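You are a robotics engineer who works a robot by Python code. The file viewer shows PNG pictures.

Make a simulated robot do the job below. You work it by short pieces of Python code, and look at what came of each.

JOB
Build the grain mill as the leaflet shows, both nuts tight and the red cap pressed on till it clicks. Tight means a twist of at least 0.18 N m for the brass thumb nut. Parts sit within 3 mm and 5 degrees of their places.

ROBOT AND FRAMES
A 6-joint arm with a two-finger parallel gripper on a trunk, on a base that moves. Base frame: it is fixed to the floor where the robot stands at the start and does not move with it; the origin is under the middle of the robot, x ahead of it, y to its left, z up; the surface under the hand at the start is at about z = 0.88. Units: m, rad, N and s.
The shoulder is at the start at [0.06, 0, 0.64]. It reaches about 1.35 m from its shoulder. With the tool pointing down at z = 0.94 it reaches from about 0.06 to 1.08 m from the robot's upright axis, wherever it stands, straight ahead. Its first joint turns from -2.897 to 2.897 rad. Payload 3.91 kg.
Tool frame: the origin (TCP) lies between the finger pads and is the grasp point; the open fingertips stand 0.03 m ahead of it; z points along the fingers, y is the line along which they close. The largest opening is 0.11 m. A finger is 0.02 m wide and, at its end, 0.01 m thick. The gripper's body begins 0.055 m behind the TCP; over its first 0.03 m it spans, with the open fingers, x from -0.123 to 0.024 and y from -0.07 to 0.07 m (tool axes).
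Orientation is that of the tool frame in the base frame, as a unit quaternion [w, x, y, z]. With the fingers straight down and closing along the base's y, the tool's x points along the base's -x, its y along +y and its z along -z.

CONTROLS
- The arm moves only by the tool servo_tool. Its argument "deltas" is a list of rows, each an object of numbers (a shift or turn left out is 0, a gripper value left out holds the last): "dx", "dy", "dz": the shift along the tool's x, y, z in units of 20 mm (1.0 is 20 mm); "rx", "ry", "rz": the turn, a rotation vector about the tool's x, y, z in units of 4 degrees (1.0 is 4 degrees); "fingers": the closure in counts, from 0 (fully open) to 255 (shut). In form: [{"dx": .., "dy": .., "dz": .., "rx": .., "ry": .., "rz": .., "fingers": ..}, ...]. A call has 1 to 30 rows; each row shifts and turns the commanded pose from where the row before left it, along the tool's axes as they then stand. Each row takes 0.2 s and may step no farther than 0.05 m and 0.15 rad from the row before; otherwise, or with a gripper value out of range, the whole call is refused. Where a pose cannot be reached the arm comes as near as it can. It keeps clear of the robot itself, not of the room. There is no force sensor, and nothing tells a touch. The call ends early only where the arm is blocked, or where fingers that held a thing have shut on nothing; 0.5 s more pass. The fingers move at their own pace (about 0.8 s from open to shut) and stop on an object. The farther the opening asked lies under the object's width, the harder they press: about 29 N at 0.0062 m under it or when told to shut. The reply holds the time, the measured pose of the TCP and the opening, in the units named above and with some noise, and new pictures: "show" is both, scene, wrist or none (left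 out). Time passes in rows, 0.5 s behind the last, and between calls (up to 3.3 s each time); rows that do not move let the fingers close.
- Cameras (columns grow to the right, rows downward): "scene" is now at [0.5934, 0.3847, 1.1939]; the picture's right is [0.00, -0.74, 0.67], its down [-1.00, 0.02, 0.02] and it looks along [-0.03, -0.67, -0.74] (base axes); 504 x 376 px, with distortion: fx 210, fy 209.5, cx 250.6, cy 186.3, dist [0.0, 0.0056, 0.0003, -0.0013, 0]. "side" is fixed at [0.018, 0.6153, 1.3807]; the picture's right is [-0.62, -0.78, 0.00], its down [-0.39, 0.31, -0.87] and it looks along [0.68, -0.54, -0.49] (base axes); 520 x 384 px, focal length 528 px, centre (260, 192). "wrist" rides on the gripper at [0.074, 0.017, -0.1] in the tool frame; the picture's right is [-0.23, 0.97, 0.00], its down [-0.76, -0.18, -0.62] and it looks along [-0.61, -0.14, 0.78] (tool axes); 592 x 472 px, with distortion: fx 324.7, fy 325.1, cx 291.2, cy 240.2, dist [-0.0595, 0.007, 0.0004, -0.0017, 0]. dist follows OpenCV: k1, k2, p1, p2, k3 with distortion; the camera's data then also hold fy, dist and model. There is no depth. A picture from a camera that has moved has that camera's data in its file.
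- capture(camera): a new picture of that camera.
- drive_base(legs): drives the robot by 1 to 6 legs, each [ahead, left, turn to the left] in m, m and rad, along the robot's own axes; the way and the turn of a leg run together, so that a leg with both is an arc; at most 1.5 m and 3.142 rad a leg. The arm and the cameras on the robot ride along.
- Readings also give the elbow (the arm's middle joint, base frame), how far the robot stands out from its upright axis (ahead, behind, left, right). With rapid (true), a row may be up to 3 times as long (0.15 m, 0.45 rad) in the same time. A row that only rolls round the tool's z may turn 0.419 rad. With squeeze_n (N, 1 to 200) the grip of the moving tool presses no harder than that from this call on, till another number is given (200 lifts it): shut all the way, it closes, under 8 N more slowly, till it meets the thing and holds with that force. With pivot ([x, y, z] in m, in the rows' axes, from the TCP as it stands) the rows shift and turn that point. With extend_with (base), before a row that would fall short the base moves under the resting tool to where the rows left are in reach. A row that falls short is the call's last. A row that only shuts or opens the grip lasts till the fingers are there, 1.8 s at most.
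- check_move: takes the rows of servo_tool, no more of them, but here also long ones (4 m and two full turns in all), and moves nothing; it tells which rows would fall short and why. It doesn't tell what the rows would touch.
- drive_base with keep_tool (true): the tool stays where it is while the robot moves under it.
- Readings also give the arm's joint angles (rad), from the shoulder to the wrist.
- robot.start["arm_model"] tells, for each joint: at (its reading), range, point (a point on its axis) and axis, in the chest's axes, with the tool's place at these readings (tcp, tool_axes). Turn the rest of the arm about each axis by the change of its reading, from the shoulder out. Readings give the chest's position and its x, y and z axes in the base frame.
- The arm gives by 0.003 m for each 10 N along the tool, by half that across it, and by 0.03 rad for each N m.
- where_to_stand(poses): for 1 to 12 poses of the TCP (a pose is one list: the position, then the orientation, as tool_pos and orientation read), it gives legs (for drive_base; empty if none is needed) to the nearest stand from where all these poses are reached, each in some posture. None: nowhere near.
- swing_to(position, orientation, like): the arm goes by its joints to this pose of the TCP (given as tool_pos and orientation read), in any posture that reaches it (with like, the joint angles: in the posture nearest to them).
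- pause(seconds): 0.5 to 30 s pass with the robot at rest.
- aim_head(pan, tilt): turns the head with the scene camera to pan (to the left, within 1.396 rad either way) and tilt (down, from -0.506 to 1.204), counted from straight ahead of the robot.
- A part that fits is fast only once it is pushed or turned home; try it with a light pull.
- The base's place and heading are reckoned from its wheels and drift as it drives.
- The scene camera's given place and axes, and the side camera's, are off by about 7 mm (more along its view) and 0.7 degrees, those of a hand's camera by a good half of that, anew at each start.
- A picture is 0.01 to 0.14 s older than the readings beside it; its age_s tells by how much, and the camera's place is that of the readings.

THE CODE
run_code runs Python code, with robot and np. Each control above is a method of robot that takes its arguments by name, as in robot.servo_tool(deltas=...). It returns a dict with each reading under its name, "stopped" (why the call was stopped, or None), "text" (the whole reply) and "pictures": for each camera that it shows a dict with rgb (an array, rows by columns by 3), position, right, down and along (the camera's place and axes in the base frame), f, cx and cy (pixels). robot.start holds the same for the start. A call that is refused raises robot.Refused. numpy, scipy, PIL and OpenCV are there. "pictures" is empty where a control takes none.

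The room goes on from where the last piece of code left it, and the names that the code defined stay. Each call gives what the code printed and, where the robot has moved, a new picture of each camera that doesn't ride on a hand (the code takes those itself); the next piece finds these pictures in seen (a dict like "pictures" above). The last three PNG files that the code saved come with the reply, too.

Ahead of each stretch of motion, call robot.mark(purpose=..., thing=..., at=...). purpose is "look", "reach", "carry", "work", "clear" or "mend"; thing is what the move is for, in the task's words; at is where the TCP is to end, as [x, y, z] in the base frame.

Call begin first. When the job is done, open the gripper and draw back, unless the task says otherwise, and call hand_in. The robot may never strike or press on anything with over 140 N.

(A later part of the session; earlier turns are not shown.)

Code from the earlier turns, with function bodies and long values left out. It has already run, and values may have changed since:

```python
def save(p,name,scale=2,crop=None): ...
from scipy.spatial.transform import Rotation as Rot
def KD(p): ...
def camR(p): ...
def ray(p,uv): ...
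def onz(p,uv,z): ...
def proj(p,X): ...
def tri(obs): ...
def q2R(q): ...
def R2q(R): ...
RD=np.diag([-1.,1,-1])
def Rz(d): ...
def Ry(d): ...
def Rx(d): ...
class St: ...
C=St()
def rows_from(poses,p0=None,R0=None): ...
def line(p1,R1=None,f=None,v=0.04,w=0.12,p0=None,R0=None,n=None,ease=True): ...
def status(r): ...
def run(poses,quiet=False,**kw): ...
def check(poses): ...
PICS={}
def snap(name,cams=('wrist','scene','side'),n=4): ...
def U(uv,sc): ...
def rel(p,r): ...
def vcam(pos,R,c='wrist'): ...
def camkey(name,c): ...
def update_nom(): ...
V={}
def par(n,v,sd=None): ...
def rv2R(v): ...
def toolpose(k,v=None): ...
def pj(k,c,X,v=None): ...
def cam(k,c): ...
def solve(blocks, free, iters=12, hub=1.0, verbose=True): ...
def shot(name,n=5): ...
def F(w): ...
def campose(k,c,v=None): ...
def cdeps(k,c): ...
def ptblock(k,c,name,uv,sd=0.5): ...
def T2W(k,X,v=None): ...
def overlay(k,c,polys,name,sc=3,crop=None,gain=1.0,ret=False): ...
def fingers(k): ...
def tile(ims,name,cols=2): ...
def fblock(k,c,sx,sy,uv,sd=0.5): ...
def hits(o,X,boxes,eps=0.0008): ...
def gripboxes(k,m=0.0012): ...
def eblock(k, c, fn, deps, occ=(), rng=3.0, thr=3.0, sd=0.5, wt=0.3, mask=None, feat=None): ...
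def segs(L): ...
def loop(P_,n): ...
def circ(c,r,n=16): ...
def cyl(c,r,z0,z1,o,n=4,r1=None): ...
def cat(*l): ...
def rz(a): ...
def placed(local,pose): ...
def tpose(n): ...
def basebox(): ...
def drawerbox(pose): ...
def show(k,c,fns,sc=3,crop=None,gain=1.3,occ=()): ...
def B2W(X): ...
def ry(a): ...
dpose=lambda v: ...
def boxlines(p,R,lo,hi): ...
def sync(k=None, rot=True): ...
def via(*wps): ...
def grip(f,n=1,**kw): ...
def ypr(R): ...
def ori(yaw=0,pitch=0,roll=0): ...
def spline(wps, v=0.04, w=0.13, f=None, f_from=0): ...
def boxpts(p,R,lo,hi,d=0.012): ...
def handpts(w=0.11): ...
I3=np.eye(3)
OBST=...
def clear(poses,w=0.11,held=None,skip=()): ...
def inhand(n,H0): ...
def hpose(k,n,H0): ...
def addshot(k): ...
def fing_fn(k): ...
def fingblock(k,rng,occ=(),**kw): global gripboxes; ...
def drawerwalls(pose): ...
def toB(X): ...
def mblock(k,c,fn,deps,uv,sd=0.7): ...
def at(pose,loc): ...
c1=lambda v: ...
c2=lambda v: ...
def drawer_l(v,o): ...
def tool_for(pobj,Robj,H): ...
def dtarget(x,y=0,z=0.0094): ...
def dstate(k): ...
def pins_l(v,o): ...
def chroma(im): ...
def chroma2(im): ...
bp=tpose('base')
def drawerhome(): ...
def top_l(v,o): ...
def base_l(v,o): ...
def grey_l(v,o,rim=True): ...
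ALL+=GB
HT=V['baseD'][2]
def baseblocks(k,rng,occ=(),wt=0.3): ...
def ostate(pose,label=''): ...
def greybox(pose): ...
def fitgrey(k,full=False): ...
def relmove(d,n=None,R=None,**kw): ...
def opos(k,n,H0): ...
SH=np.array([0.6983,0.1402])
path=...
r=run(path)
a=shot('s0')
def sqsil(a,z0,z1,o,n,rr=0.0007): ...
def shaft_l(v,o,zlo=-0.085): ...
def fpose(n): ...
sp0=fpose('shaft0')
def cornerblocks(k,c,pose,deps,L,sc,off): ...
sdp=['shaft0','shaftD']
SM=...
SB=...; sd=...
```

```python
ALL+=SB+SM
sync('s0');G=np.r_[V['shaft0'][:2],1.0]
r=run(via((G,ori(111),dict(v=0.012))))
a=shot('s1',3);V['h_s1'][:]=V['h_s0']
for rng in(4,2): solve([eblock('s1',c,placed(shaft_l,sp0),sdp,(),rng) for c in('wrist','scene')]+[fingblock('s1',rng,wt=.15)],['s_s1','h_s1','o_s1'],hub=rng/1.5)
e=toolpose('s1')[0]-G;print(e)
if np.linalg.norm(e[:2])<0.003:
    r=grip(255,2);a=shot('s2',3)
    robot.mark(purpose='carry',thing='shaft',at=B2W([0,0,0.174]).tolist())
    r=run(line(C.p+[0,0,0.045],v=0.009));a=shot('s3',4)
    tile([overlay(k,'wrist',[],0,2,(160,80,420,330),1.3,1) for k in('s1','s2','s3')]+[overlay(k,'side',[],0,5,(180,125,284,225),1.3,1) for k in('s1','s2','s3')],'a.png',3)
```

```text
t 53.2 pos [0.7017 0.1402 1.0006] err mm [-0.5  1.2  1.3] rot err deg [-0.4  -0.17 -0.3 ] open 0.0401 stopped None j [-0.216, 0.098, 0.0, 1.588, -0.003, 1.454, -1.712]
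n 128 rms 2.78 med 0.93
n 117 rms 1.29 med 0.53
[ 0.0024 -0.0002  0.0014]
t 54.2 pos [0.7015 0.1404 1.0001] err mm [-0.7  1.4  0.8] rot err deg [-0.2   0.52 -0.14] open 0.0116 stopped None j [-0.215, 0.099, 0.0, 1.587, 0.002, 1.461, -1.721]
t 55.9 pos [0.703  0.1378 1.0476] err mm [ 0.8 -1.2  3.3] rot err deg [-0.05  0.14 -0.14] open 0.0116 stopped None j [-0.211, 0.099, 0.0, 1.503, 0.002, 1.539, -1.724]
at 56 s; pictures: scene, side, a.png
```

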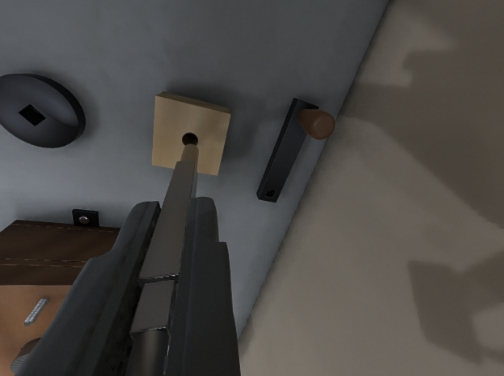

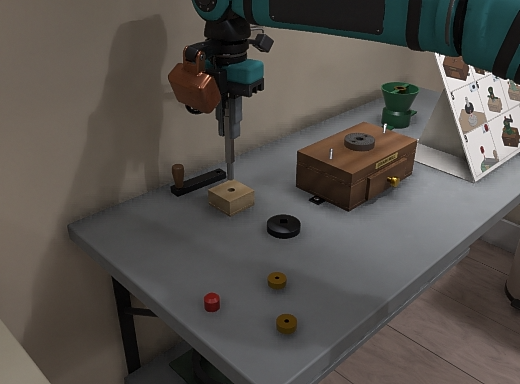

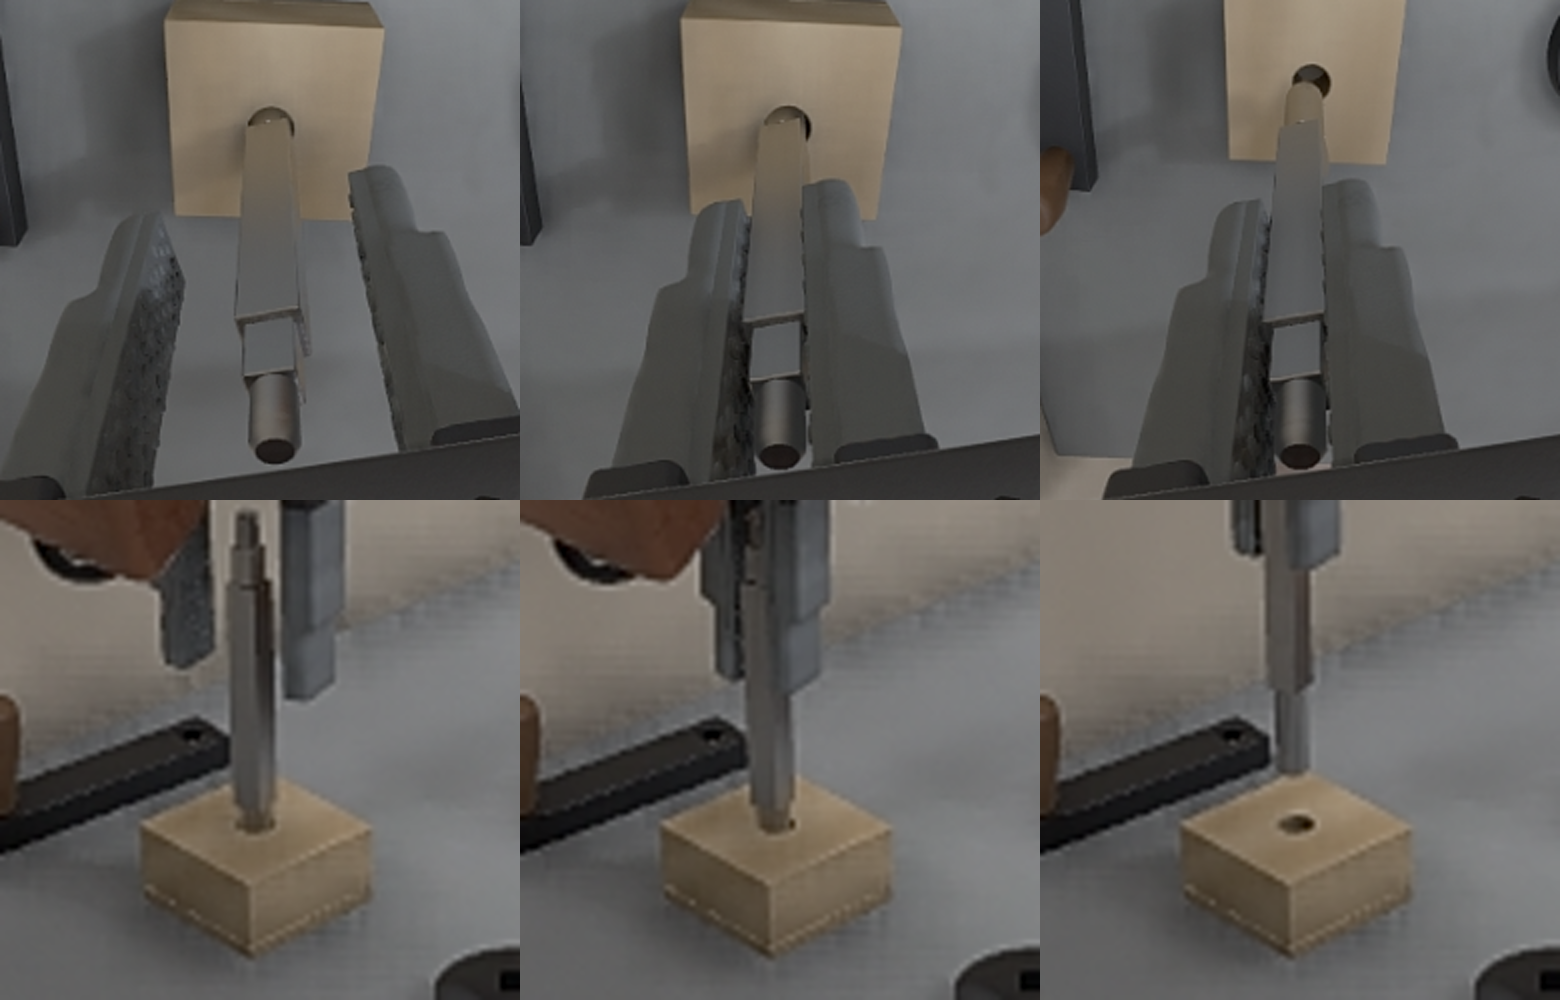

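```python
p,R=toolpose('s2');ps,Rs=sp0(V);t_=R.T@(ps-p);t_[1]=0;SH0=(t_,RD.T@Rz(-90));par('sh',np.zeros(6),[0.003]*3+[0.03]*3);print(SH0[0],np.degrees(Rot.from_matrix((R.T@Rs)@SH0[1].T).as_rotvec()))
par('jour',[0.005,-0.123],0.003)
def shaft2_l(v,o):
    rj,zb=v['jour'];a0=np.arctan2(o[1],o[0])+np.linspace(-1.1,1.1,7)
    arc=(np.c_[rj*np.cos(a0),rj*np.sin(a0),0*a0+zb],np.c_[-np.sin(a0),np.cos(a0),0*a0])
    return cat(shaft_l(v,o),cyl(np.zeros(2),rj,-0.118,-0.098,o,5),arc)
def fitshaft(k,extra=lambda rng:[],free=('sh',),rngs=(4,2,1.5)):
    hp=hpose(k,'sh',SH0)
    for rng in rngs:
        bl=[eblock(k,c,placed(shaft2_l,hp),['sh','jour','s_'+k],(),rng) for c in('wrist','scene','side')]+baseblocks(k,rng)+[fingblock(k,rng,wt=.1)]+extra(rng)
        sd=solve(bl,list(free)+['s_'+k,'h_'+k,'o_'+k],hub=rng/1.5,verbose=rng<2)
    print(V['sh'],V['jour'],V['s_'+k],V['h_'+k]);return hp
V['h_s3'][:]=V['h_s1'];hp=fitshaft('s3',free=('sh','jour'))
tile([show('s3','wrist',[placed(shaft2_l,hp)],3.5,(220,100,360,330)),show('s3','scene',[placed(shaft2_l,hp)],3.5,(110,120,250,350)),show('s3','side',[placed(shaft2_l,hp)],7,(195,85,265,200))],'b.png',3)
sync('s3');Rb=bp(V)[1];HS=inhand('sh',SH0)(V)
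E,RE=tool_for(B2W([0,0,HT+0.0135+0.012-V['jour'][1]]),Rb,HS);print(E,ypr(RE))
path=spline([[0.695,0.11,1.10,109],[0.66,-0.01,1.125,102],[0.628,-0.095,1.115,97],[*E,*ypr(RE)]],v=0.035)
clear(path,0.012,boxpts(*HS,(-.006,-.006,-.124),(.006,.006,0)),skip=('shaft',))
```

```text
[-0.001   0.     -0.0061] [ 0.6181  0.1297 -0.643 ]
n 146 rms 0.88 med 0.27
[-0.0002 -0.0002  0.0005 -0.0033  0.0048  0.0007] [ 0.006  -0.1202] [-0.0001  0.0002  0.0001  0.      0.0001 -0.0002] [-0.0012 -0.0052]
[ 0.6234 -0.1097  1.0966] [95.7888  0.2745 -0.187 ]
11 rows; {('held', 'block'): (0.0288, 0), ('held', 'base'): (0.0214, 10)}
at 56 s; pictures: b.png
```

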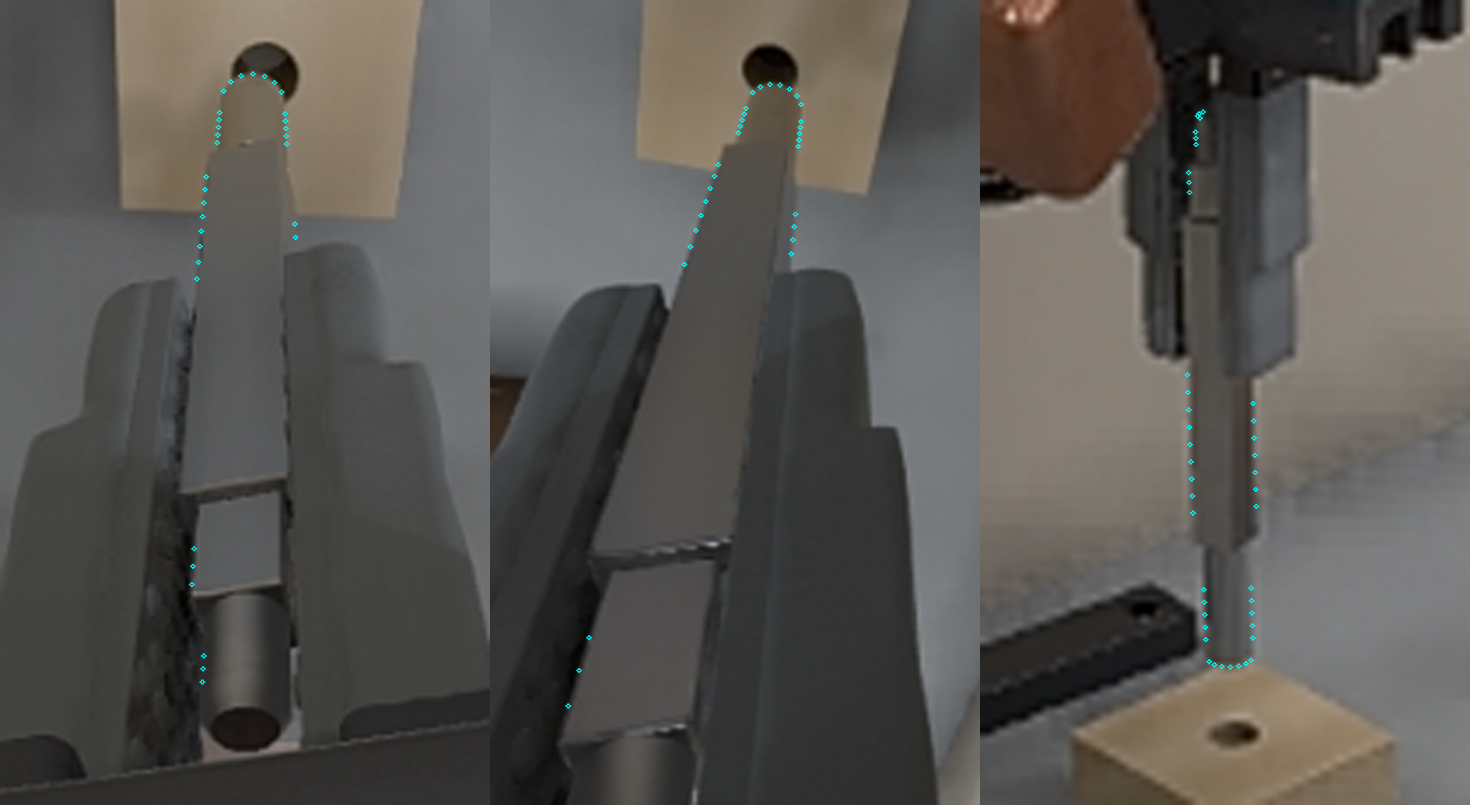

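```python
r=run(path);a=shot('s4',4);V['h_s4'][:]=V['h_s3']
par('greyB',[-0.0007,-0.0003,0.0013,0],[.001,.001,.001,.02])
def gbp(v):
    p,R=bp(v);return p+R@(v['greyB'][:3]+[0,0,v['baseD'][2]]),R@rz(v['greyB'][3])
def shaftbox(pose): return [(*pose(V),(-.007,-.007,-.123),(.007,.007,.026))]
def sfit(k,full=False):
    hp=hpose(k,'sh',SH0)
    ex=lambda rng:[eblock(k,c,placed(grey_l,gbp),['greyB','greyD','zt','base','baseD'],shaftbox(hp),rng) for c in('wrist','scene')]
    fitshaft(k,ex,free=('sh','greyB') if full else ('sh',))
    tip=lambda v:(at(hp,lambda v:(0,0,v['jour'][1]))(v),hp(v)[1])
    ostate(tip,'tip');ostate(gbp,'grey')
    fs=[placed(shaft2_l,hp),placed(grey_l,gbp),placed(base_l,bp),placed(pins_l,bp)]
    tile([show(k,'wrist',fs,3,(160,0,420,220),occ=basebox()),show(k,'scene',fs,3,(60,30,320,250),occ=basebox())],'a.png')
    return toB(tip(V)[0])-[0,0,V['baseD'][2]]
e=sfit('s4',True)
```

```text
t 58.5 pos [ 0.6236 -0.1095  1.0952] err mm [ 0.9 -0.7  0.9] rot err deg [-0.28  0.01  0.12] open 0.0116 stopped None j [0.194, -0.038, 0.0, 1.566, 0.003, 1.606, -1.866]
n 306 rms 0.92 med 0.41
[-0.     -0.0003  0.0003 -0.0037  0.0053  0.0134] [ 0.006  -0.1202] [-0.0005 -0.      0.     -0.0001  0.0003 -0.0001] [-0.0019 -0.0032]
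tip in base mm [-0.38  0.03 24.76] rot xyz deg [-0.24 -0.03 -0.62]
grey in base mm [-0.69 -0.58  0.92] rot xyz deg [-0.    0.    0.11]
at 59 s; pictures: scene, side, a.png
```

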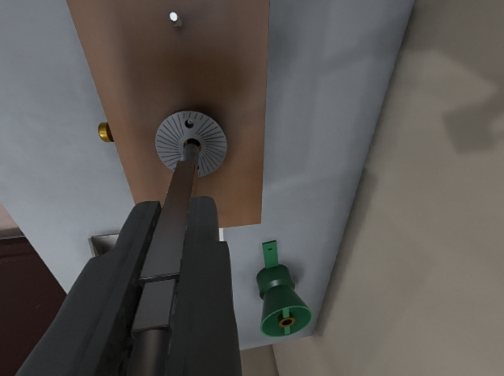

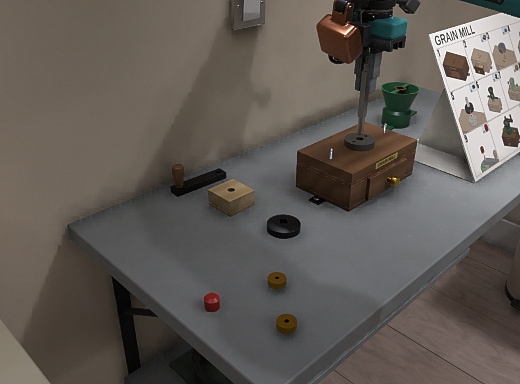

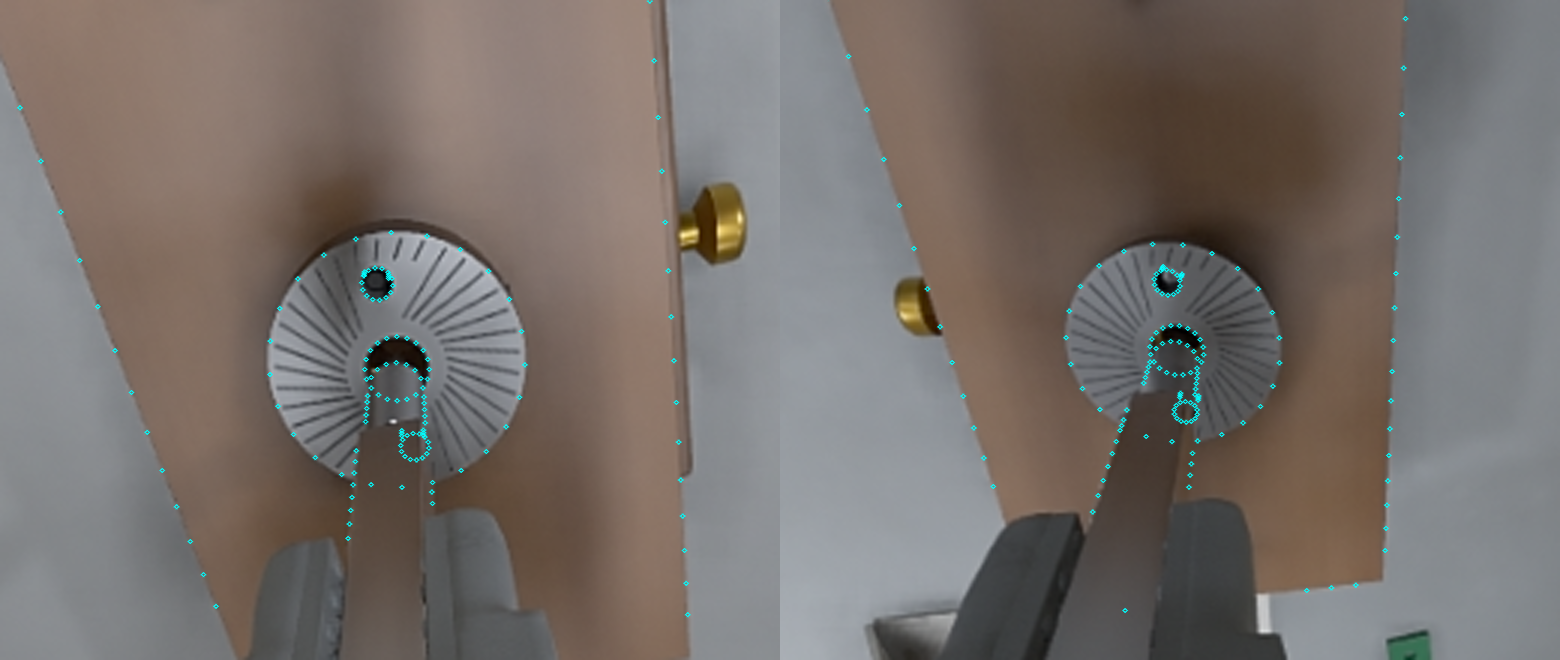

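```python
def pins_l(v,o):
    h=v['baseD'][2]
    return cat(*[cyl(v[n],v[n][2],h+z0,h+z1,o,m) for n,z0,z1,m in(('studL',.002,.017,5),('studR',.002,.017,5))])
r=relmove([0,-0.0002,-0.016],n=4)
a=shot('s5',4);V['h_s5'][:]=V['h_s4'];e=sfit('s5')
```

```text
t 59.9 pos [ 0.6219 -0.1114  1.0808] err mm [-0.8 -2.4  2.5] rot err deg [-0.28  0.01  0.12] open 0.0116 stopped None j [0.197, -0.042, 0.0, 1.599, 0.003, 1.578, -1.871]
n 274 rms 1.06 med 0.51
[-0.0001 -0.0004  0.0009  0.0008 -0.004   0.0304] [ 0.006  -0.1202] [-0.     -0.     -0.0002 -0.0001  0.     -0.0002] [-0.0016 -0.0034]
tip in base mm [-1.44 -0.76  9.07] rot xyz deg [ 0.31 -0.31 -1.66]
grey in base mm [-0.69 -0.58  0.92] rot xyz deg [-0.    0.    0.11]
at 60 s; pictures: scene, side, a.png
```

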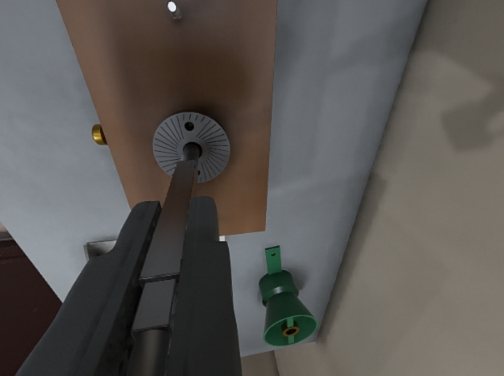

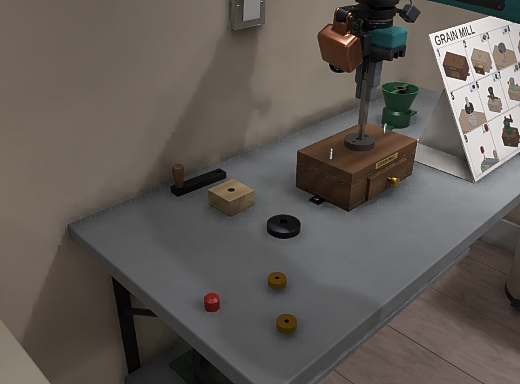

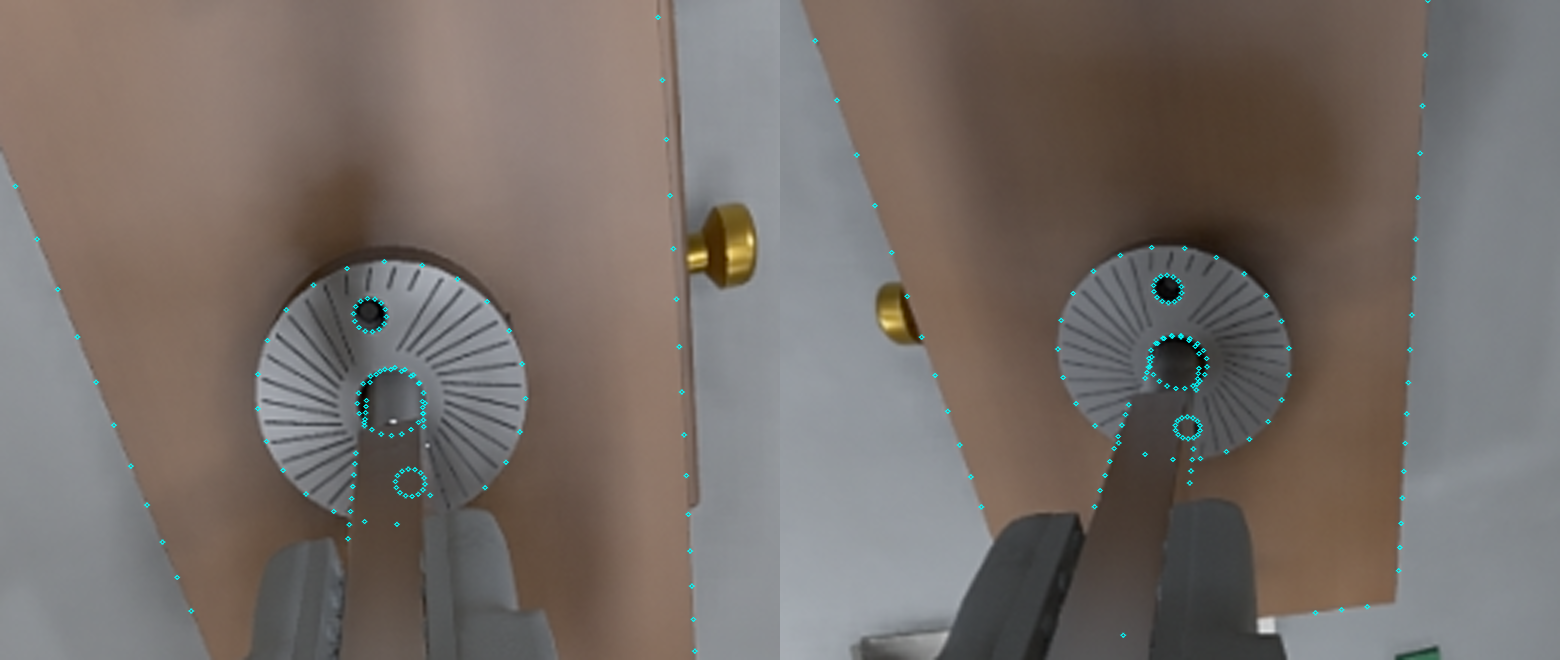

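```python
V['sh'][:]=[-0.0001,-0.0003,0.0004,-0.0035,0.005,0.003]
def sfit(k):
    hp=hpose(k,'sh',SH0)
    for rng in(3,1.5):
        bl=[eblock(k,c,placed(grey_l,gbp),['greyB'],shaftbox(hp),rng) for c in('wrist','scene')]+baseblocks(k,rng,shaftbox(hp))+[fingblock(k,rng,wt=.1)]
        solve(bl,['s_'+k,'h_'+k,'o_'+k],hub=rng/1.5,verbose=False)
    tip=lambda v:(at(hp,lambda v:(0,0,v['jour'][1]))(v),hp(v)[1]);ostate(tip,'tip')
    fs=[placed(shaft2_l,hp),placed(grey_l,gbp),placed(base_l,bp),placed(pins_l,bp)]
    tile([show(k,'wrist',fs,3,(160,50,420,270),occ=basebox()),show(k,'scene',fs,3,(60,60,320,280),occ=basebox())],'a.png')
    return toB(tip(V)[0])-[0,0,V['baseD'][2]]
e=sfit('s5')
r=relmove([-e[0]*0.8,-e[1]*0.6,0.0035-e[2]],n=2)
a=shot('s6',4);V['h_s6'][:]=V['h_s5'];e=sfit('s6')
if np.linalg.norm(e[:2])<0.0012:
    r=relmove([0,0,-0.0035-e[2]],n=2)
    a=shot('s7',4);V['h_s7'][:]=V['h_s5'];e=sfit('s7')
```

```text
tip in base mm [-2.04 -1.84  9.62] rot xyz deg [-0.2  -0.06 -0.08]
t 60.7 pos [ 0.6239 -0.1108  1.0748] err mm [-0.3 -3.1  2.6] rot err deg [-0.28  0.01  0.12] open 0.0116 stopped None j [0.195, -0.04, 0.0, 1.609, 0.003, 1.567, -1.869]
tip in base mm [-0.2  -1.1   3.59] rot xyz deg [-0.24 -0.07 -0.01]
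t 61.6 pos [ 0.6243 -0.1096  1.0687] err mm [ 0.1 -1.9  3.6] rot err deg [-0.28  0.01  0.04] open 0.0116 stopped None j [0.194, -0.04, 0.0, 1.62, 0.002, 1.557, -1.866]
tip in base mm [ 0.31 -0.3  -3.54] rot xyz deg [-0.22  0.11 -0.05]
at 62 s; pictures: scene, side, a.png
```

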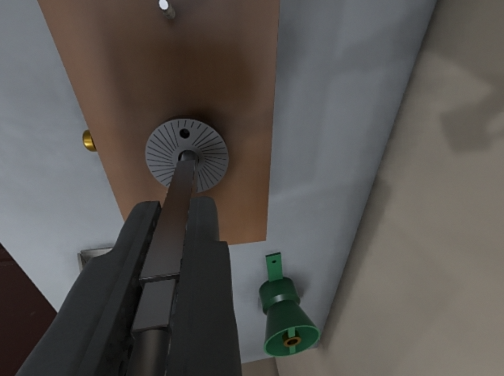

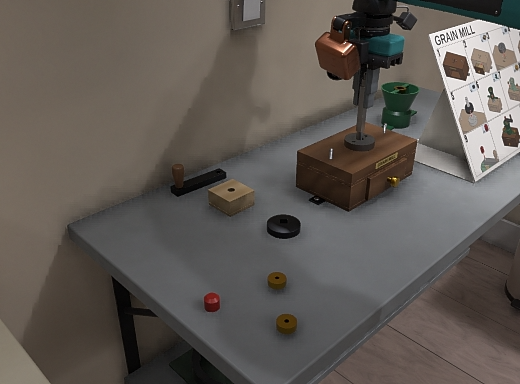

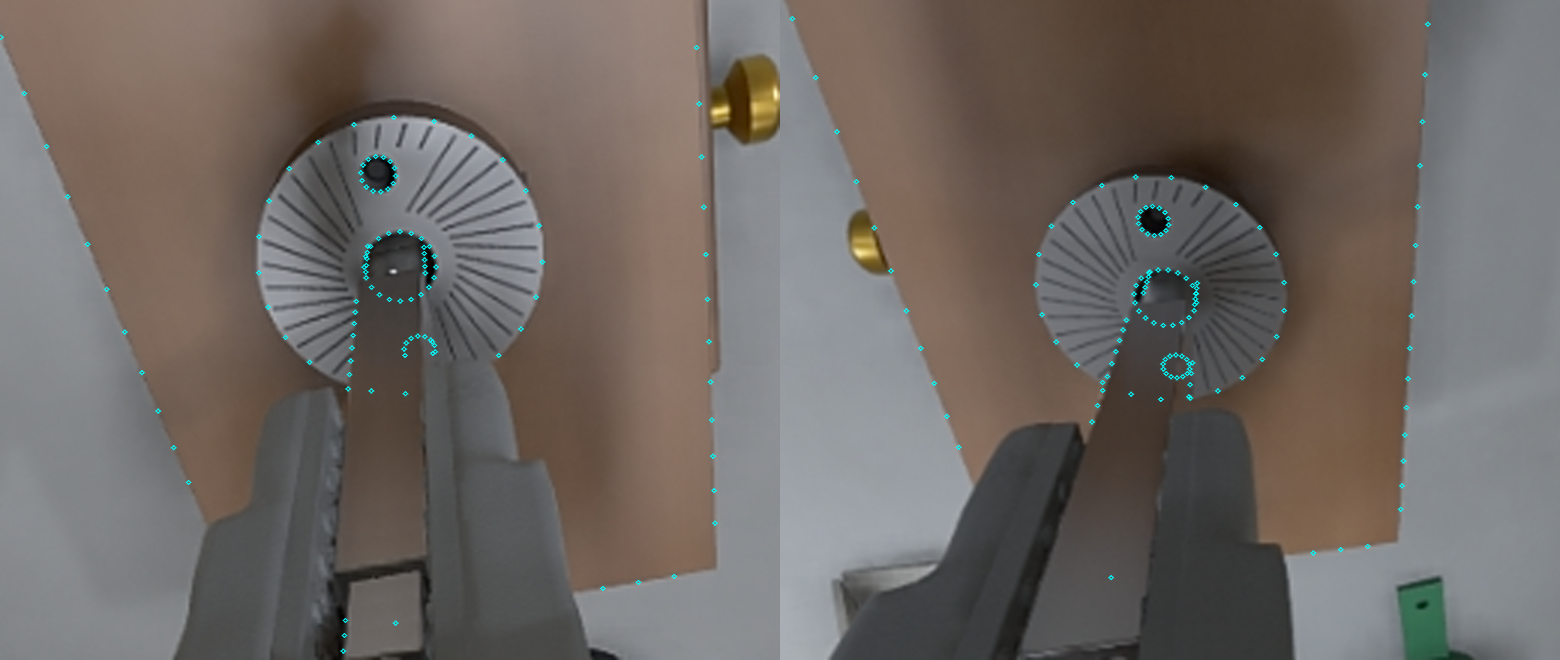

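```python
r=relmove([-0.0003,0,-0.0175],n=4)
a=shot('s8',4);V['h_s8'][:]=V['h_s7'];e=sfit('s8')
# black stone fit
par('black',[0.579,0.1178,np.radians(50)]);par('blackD',[0.029,0.011,0.0155,0.0066],0.003)
def black_l(v,o):
    R_,h1,h2,a=v['blackD'];a0=np.arctan2(o[1],o[0]);an=a0+np.linspace(-1.1,1.1,10);af=a0+np.pi+np.linspace(-1.5,1.5,16)
    arc=lambda t,z:(np.c_[R_*np.cos(t),R_*np.sin(t),0*t+z],np.c_[-np.sin(t),np.cos(t),0*t])
    return cat(arc(an,0),arc(af,h1),segs(loop([(a,a,h2),(a,-a,h2),(-a,-a,h2),(-a,a,h2)],[7])))
cw,cs=cam('s0','wrist'),cam('s0','scene')
q=[onz(cs,U(u,5)+[0,70],0.895) for u in[(141,224),(224,291),(168,335),(82,267)]];print(np.array(q),np.mean(q,0),[np.degrees(np.arctan2(*(q[i]-q[i-1])[1::-1]))%90 for i in range(4)])
V['black'][:]=np.r_[np.mean(q,0)[:2],np.radians(np.mean([np.degrees(np.arctan2(*(q[i]-q[i-1])[1::-1]))%90 for i in range(4)]))]
kp=tpose('black')
for rng in(3,2,1.5):
    KB=[eblock(k,c,placed(black_l,kp),['black','blackD'],(),rng) for k,c in[('s0','wrist'),('s0','scene'),('w1','scene'),('w1','wrist'),('w2','wrist'),('r1','scene'),('s3','wrist'),('s3','scene')]]
    sd=solve(KB,['black','blackD'])
print(V['black'],V['blackD'],sd)
tile([show('s0','wrist',[placed(black_l,kp)],5,(405,50,505,150),1.8),show('w1','wrist',[placed(black_l,kp)],7,(217,82,288,153),1.8),overlay('s8','side',[],0,7,(325,90,396,161),1.5,1)],'b.png',3)
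```

```text
t 62.8 pos [ 0.6221 -0.1095  1.0526] err mm [-1.8 -1.7  5. ] rot err deg [-0.19 -0.23 -0.04] open 0.0116 stopped None j [0.194, -0.045, 0.0, 1.655, 0.005, 1.522, -1.868]
tip in base mm [ -0.14   0.31 -18.59] rot xyz deg [-0.14 -0.3  -0.09]
[[0.5784 0.1259 0.895 ]
 [0.5878 0.1186 0.895 ]
 [0.5803 0.1089 0.895 ]
 [0.5708 0.1167 0.895 ]] [0.5793 0.1175 0.895 ] [np.float64(50.7820072379376), np.float64(52.15826336860621), np.float64(52.60367612654679), np.float64(50.645917461611106)]
n 410 rms 0.77 med 0.42
n 408 rms 0.73 med 0.49
n 406 rms 0.68 med 0.49
[0.579  0.1172 0.8922] [0.0292 0.0104 0.0152 0.0063] {'black': array([0.0001, 0.0001, 0.0174]), 'blackD': array([0.0001, 0.0003, 0.0002, 0.0001])}
at 63 s; pictures: scene, side, a.png, b.png
```

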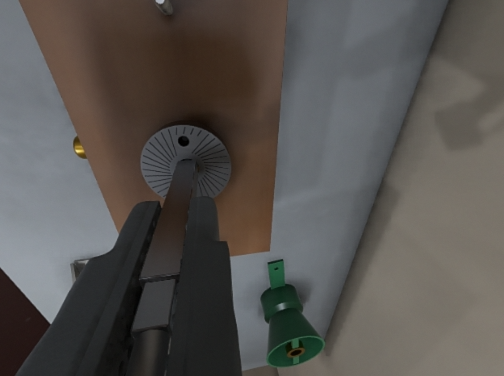

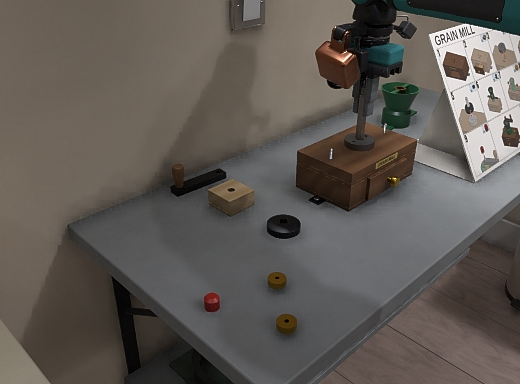

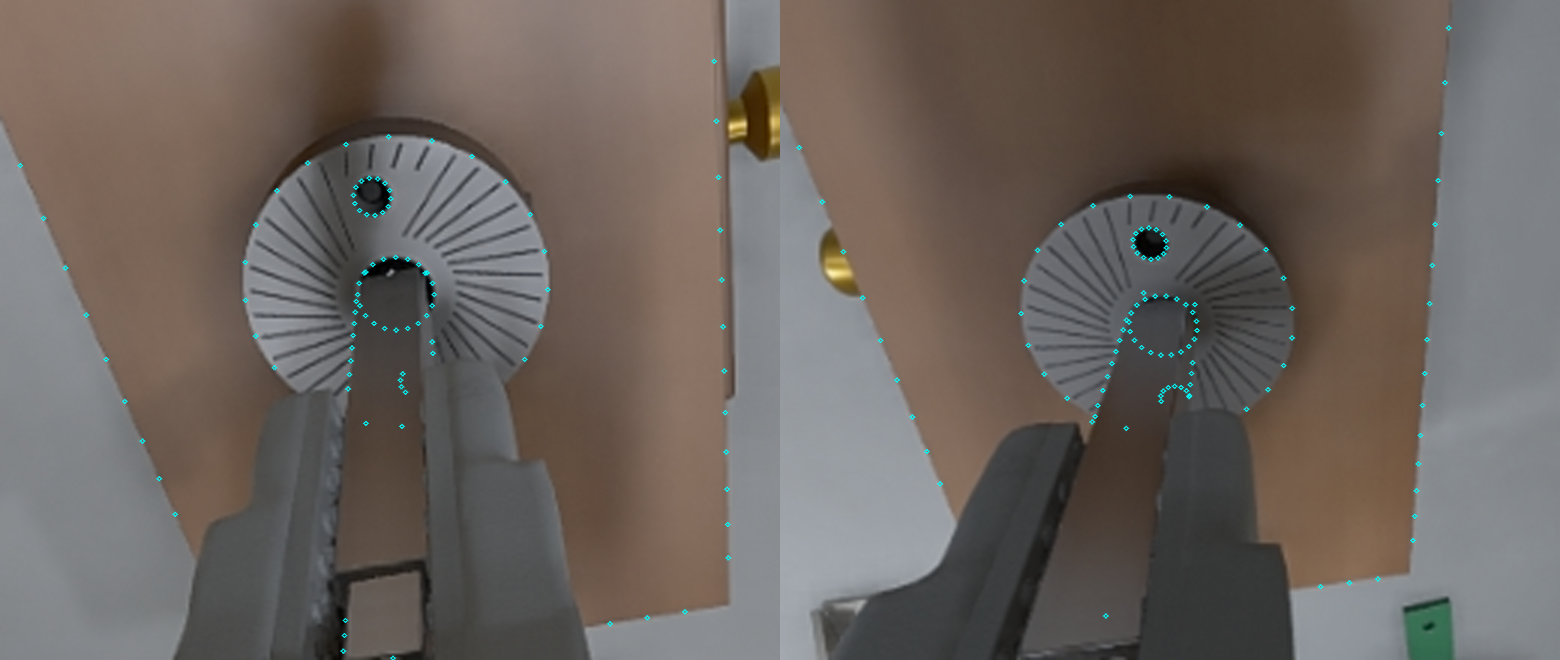

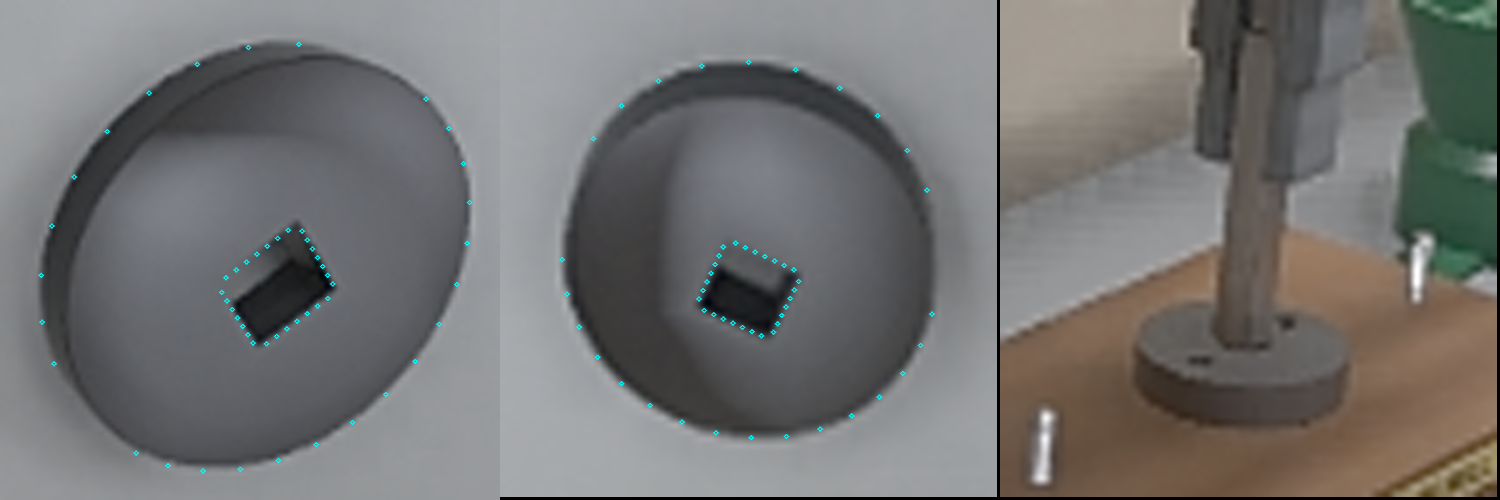

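```python
ALL+=KB
ps,Rs=hpose('s8','sh',SH0)(V);ZS=toB(ps)[2]-HT;print('shoulder above base top',ZS)
pb,Rb=bp(V);HT=V['baseD'][2]
OBST['shaft']=(B2W([0,0,HT]),Rb,(-.006,-.006,0),(.006,.006,ZS));OBST['shaft2']=(B2W([0,0,HT]),Rb,(-.0045,-.0045,0),(.0045,.0045,ZS+.026))
for n_ in('nutA','nutB','cap'): OBST[n_]=(np.r_[V['p_'+n_][:2],.8794],I3,(-.015,-.015,0),(.015,.015,.018))
OBST['block']=(np.array([.6985,.140,.88]),Rb,(-.031,-.031,0),(.031,.031,.032))
kpos=np.r_[V['black'][:2],V['zt']];kyaw=np.degrees(V['black'][2])
def kgrasp(yaw,pit=-30,low=0.0012,inset=0.0035):
    R=ori(yaw,pit);corner=kpos+Rz(yaw)@np.array([inset,0,low]);return corner-R@np.array([-.01,0,.03]),R
C.dp=np.zeros(3);C.dR=np.eye(3)
for yaw in(96,111,126,141):
    G,RG=kgrasp(yaw);H=(RG.T@(kpos-G),RG.T@Rz(kyaw));E,RE=tool_for(B2W([0,0,HT+0.013]),Rb,H)
    print(yaw,G,H[0],ypr(RE));clear([(G,RG,0)],0.078);clear([(E,RE,0)],0.072)
check(line(G,RG,n=3,ease=False)+line(E,RE,p0=G,R0=RG,n=2))
```

```text
shoulder above base top 0.1015649714406769
96 [0.5779 0.1269 0.9115] [-0.0076 -0.      0.0328] [ 50.6283 -30.       0.    ]
1 rows; {('fing', 'block'): (0.0332, 0), ('fing', 'table'): (0.0011, 0), ('head', 'table'): (0.0203, 0)}
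1 rows; {('fing', 'base'): (0.0139, 0), ('fing', 'shaft'): (0.0276, 0), ('fing', 'shaft2'): (0.0297, 0), ('body', 'shaft'): (0.0096, 0), ('body', 'shaft2'): (0.0099, 0), ('head', 'base'): (0.033, 0)}
111 [0.5755 0.1263 0.9115] [-0.0076  0.      0.0328] [ 65.6283 -30.       0.    ]
1 rows; {('fing', 'block'): (0.034, 0), ('fing', 'table'): (0.0011, 0), ('head', 'table'): (0.0203, 0), ('head', 'nutA'): (0.0314, 0)}
1 rows; {('fing', 'base'): (0.0139, 0), ('fing', 'shaft'): (0.0278, 0), ('fing', 'shaft2'): (0.0299, 0), ('body', 'shaft'): (0.0086, 0), ('body', 'shaft2'): (0.0091, 0), ('head', 'base'): (0.033, 0), ('head', 'studL'): (0.0305, 0)}
126 [0.5732 0.1251 0.9115] [-0.0076 -0.      0.0328] [ 80.6283 -30.       0.    ]
1 rows; {('fing', 'table'): (0.0011, 0), ('head', 'table'): (0.0203, 0), ('head', 'nutA'): (0.0181, 0)}
1 rows; {('fing', 'base'): (0.0139, 0), ('fing', 'shaft'): (0.0286, 0), ('fing', 'shaft2'): (0.0305, 0), ('body', 'shaft'): (0.0084, 0), ('body', 'shaft2'): (0.009, 0), ('head', 'base'): (0.033, 0), ('head', 'studL'): (0.0145, 0)}
141 [0.5713 0.1234 0.9115] [-0.0076 -0.      0.0328] [ 95.6283 -30.       0.    ]
1 rows; {('fing', 'table'): (0.0011, 0), ('head', 'table'): (0.0203, 0), ('head', 'nutA'): (0.0224, 0)}
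1 rows; {('fing', 'base'): (0.0139, 0), ('fing', 'shaft'): (0.03, 0), ('fing', 'shaft2'): (0.0315, 0), ('body', 'shaft'): (0.0093, 0), ('body', 'shaft2'): (0.0096, 0), ('head', 'base'): (0.033, 0), ('head', 'studL'): (0.0155, 0)}
every row is in reach
at 63 s; pictures: scene, side
```

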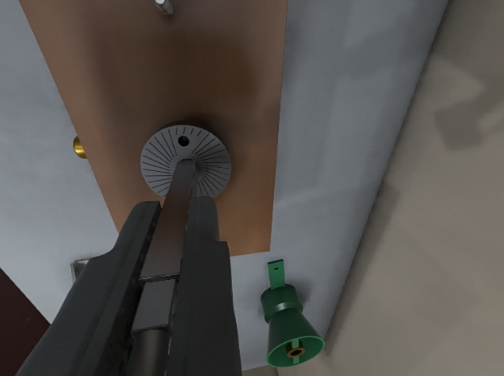

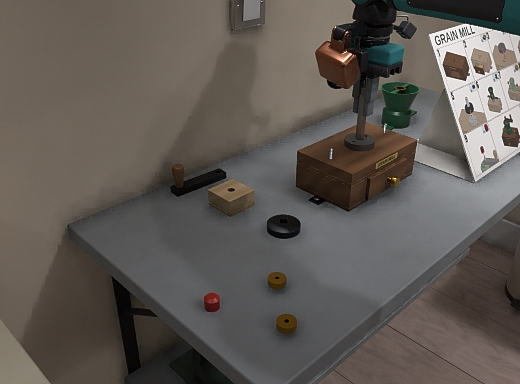

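```python
robot.mark(purpose='clear',thing='shaft',at=[0.618,-0.06,1.065])
r=grip(F(0.078));a=shot('s9',4)
G,RG=kgrasp(96);C.dp=np.array([-0.001,-0.0005,0.002])
robot.mark(purpose='reach',thing='black stone',at=G.tolist())
path=spline([[0.618,-0.06,1.065,96,0],[0.595,0.06,1.03,96,-20],[G[0],G[1],G[2]+0.022,96,-30]],v=0.035);clear(path,0.078)
r=run(path);a=shot('k0',4);V['h_k0'][:]=V['h_s8']
def locfit(k,objs,rngs=(5,3,1.5),occ=(),base=True,free=()):
    for rng in rngs:
        bl=[eblock(k,c,fn,deps+['s_'+k],oc,rng) for fn,deps,oc in objs for c in('wrist','scene')]+(baseblocks(k,rng,occ) if base else [])+[fingblock(k,rng,occ,wt=.15)]
        sd=solve(bl,list(free)+['s_'+k,'h_'+k,'o_'+k],hub=rng/1.5,verbose=rng==rngs[-1])
    print(k,V['s_'+k],V['h_'+k]);return bl
locfit('k0',[(placed(black_l,kp),['black','blackD'],())])
print(toolpose('k0')[0]-G)
tile([show('k0','wrist',[placed(black_l,kp),placed(base_l,bp)],2,(100,0,490,340),1.8,basebox()),show('k0','scene',[placed(black_l,kp),placed(base_l,bp)],2,(0,36,390,376),1.8,basebox())],'a.png')
```

```text
t 64.5 pos [ 0.6239 -0.1094  1.0497] err mm [-0.  -1.6  2.1] rot err deg [-0.04  0.11 -0.04] open 0.0778 stopped None j [0.194, -0.042, 0.0, 1.656, 0.007, 1.525, -1.868]
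11 rows; {('fing', 'shaft'): (0.0327, 0), ('fing', 'shaft2'): (0.0341, 0), ('body', 'shaft2'): (0.0261, 0), ('fing', 'table'): (0.0231, 10), ('fing', 'block'): (0.0344, 10)}
t 67.3 pos [0.5796 0.1273 0.933 ] err mm [ 0.7 -0.1  1.5] rot err deg [ 0.06  0.   -0.04] open 0.0778 stopped None j [-0.426, -0.045, 0.0, 1.923, -0.499, 1.457, -1.141]
n 186 rms 1.16 med 0.51
k0 [-0.0004  0.0006 -0.0004 -0.0003 -0.0002 -0.0001] [-0.004  -0.0023]
[0.001  0.0015 0.0215]
at 67 s; pictures: scene, side, a.png
```

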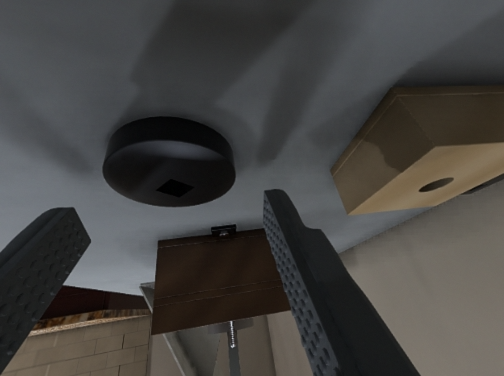

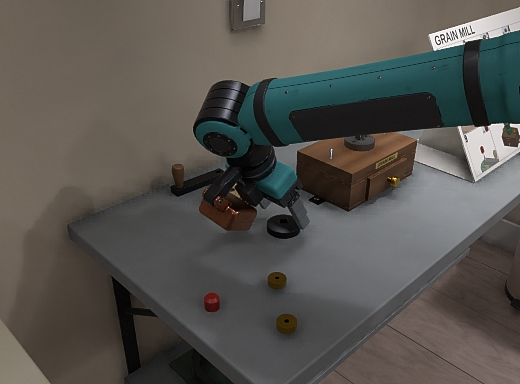

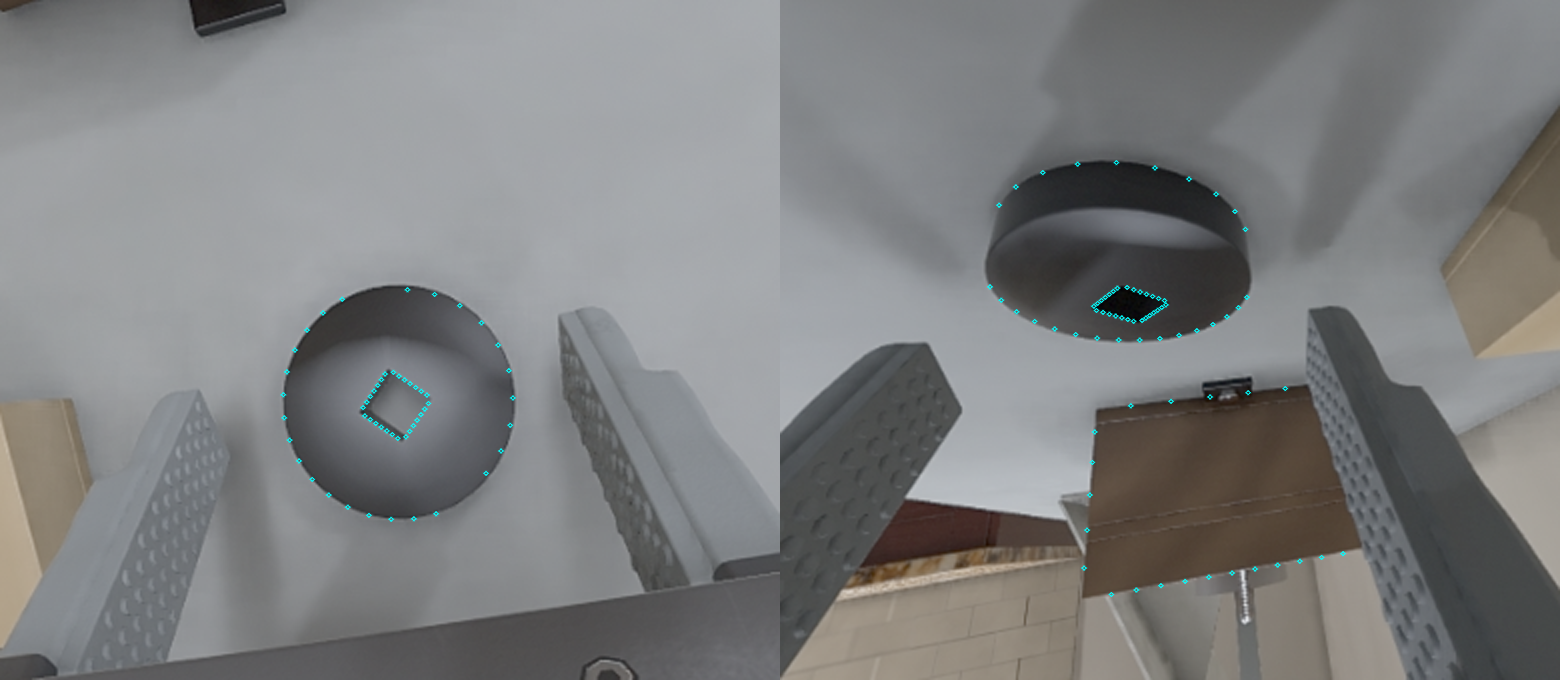

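```python
def black_l(v,o):
    R_,h1,h2,a=v['blackD'];L=[circ((0,0,h1),R_,30),segs(loop([(a,a,h2),(a,-a,h2),(-a,-a,h2),(-a,a,h2)],[8]))]
    if np.hypot(*o[:2])>0.06:
        t=np.arctan2(o[1],o[0])+np.linspace(-1.0,1.0,12);L.append((np.c_[R_*np.cos(t),R_*np.sin(t),0*t],np.c_[-np.sin(t),np.cos(t),0*t]))
    return cat(*L)
sync('k0')
r=run(via((G+[0,0.0005,0],RG,dict(v=0.007))))
a=shot('k1',4);V['h_k1'][:]=V['h_k0']
bl=locfit('k1',[(placed(black_l,kp),['black','blackD'],())])+locfit('k0',[(placed(black_l,kp),['black','blackD'],())],rngs=(1.5,))
ALL+=bl;solve(ALL,list(V),iters=3)
for n_ in ['c_wrist','c_scene1','zt','base','baseD','black','blackD']: print(n_,V[n_])
kpos=np.r_[V['black'][:2],V['zt']]
print('corner',Rz(96).T@(T2W('k1',[-.01,0,.03])[0]-kpos))
tile([show('k1','wrist',[placed(black_l,kp),placed(base_l,bp)],2,(100,0,490,340),1.8,basebox()),show('k1','scene',[placed(black_l,kp),placed(base_l,bp)],2,(0,36,390,376),1.8,basebox())],'a.png')
```

```text
t 69.2 pos [0.5761 0.1266 0.9101] err mm [-1.9  0.2  0.1] rot err deg [ 0.05 -0.07 -0.12] open 0.0778 stopped None j [-0.426, -0.042, 0.0, 1.96, -0.501, 1.421, -1.122]
n 187 rms 1.1 med 0.54
k1 [-0.0003  0.0008 -0.     -0.0006 -0.0001  0.0003] [-0.0039 -0.002 ]
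n 205 rms 1.02 med 0.51
k0 [-0.0005  0.0006 -0.0003 -0.0004 -0.0001 -0.0001] [-0.0038 -0.0026]
n 3888 rms 0.81 med 0.34
c_wrist [-0.0014 -0.0007  0.0045  0.0025  0.0004 -0.0014]
c_scene1 [-0.0041 -0.004  -0.0171 -0.0119 -0.0063 -0.0052]
zt [0.8797]
base [ 0.6235 -0.1086  0.0995]
baseD [0.0649 0.1048 0.0772]
black [0.5792 0.1171 0.8904]
blackD [0.0289 0.0116 0.0159 0.0063]
corner [0.0035 0.0019 0.001 ]
at 69 s; pictures: scene, side, a.png
```

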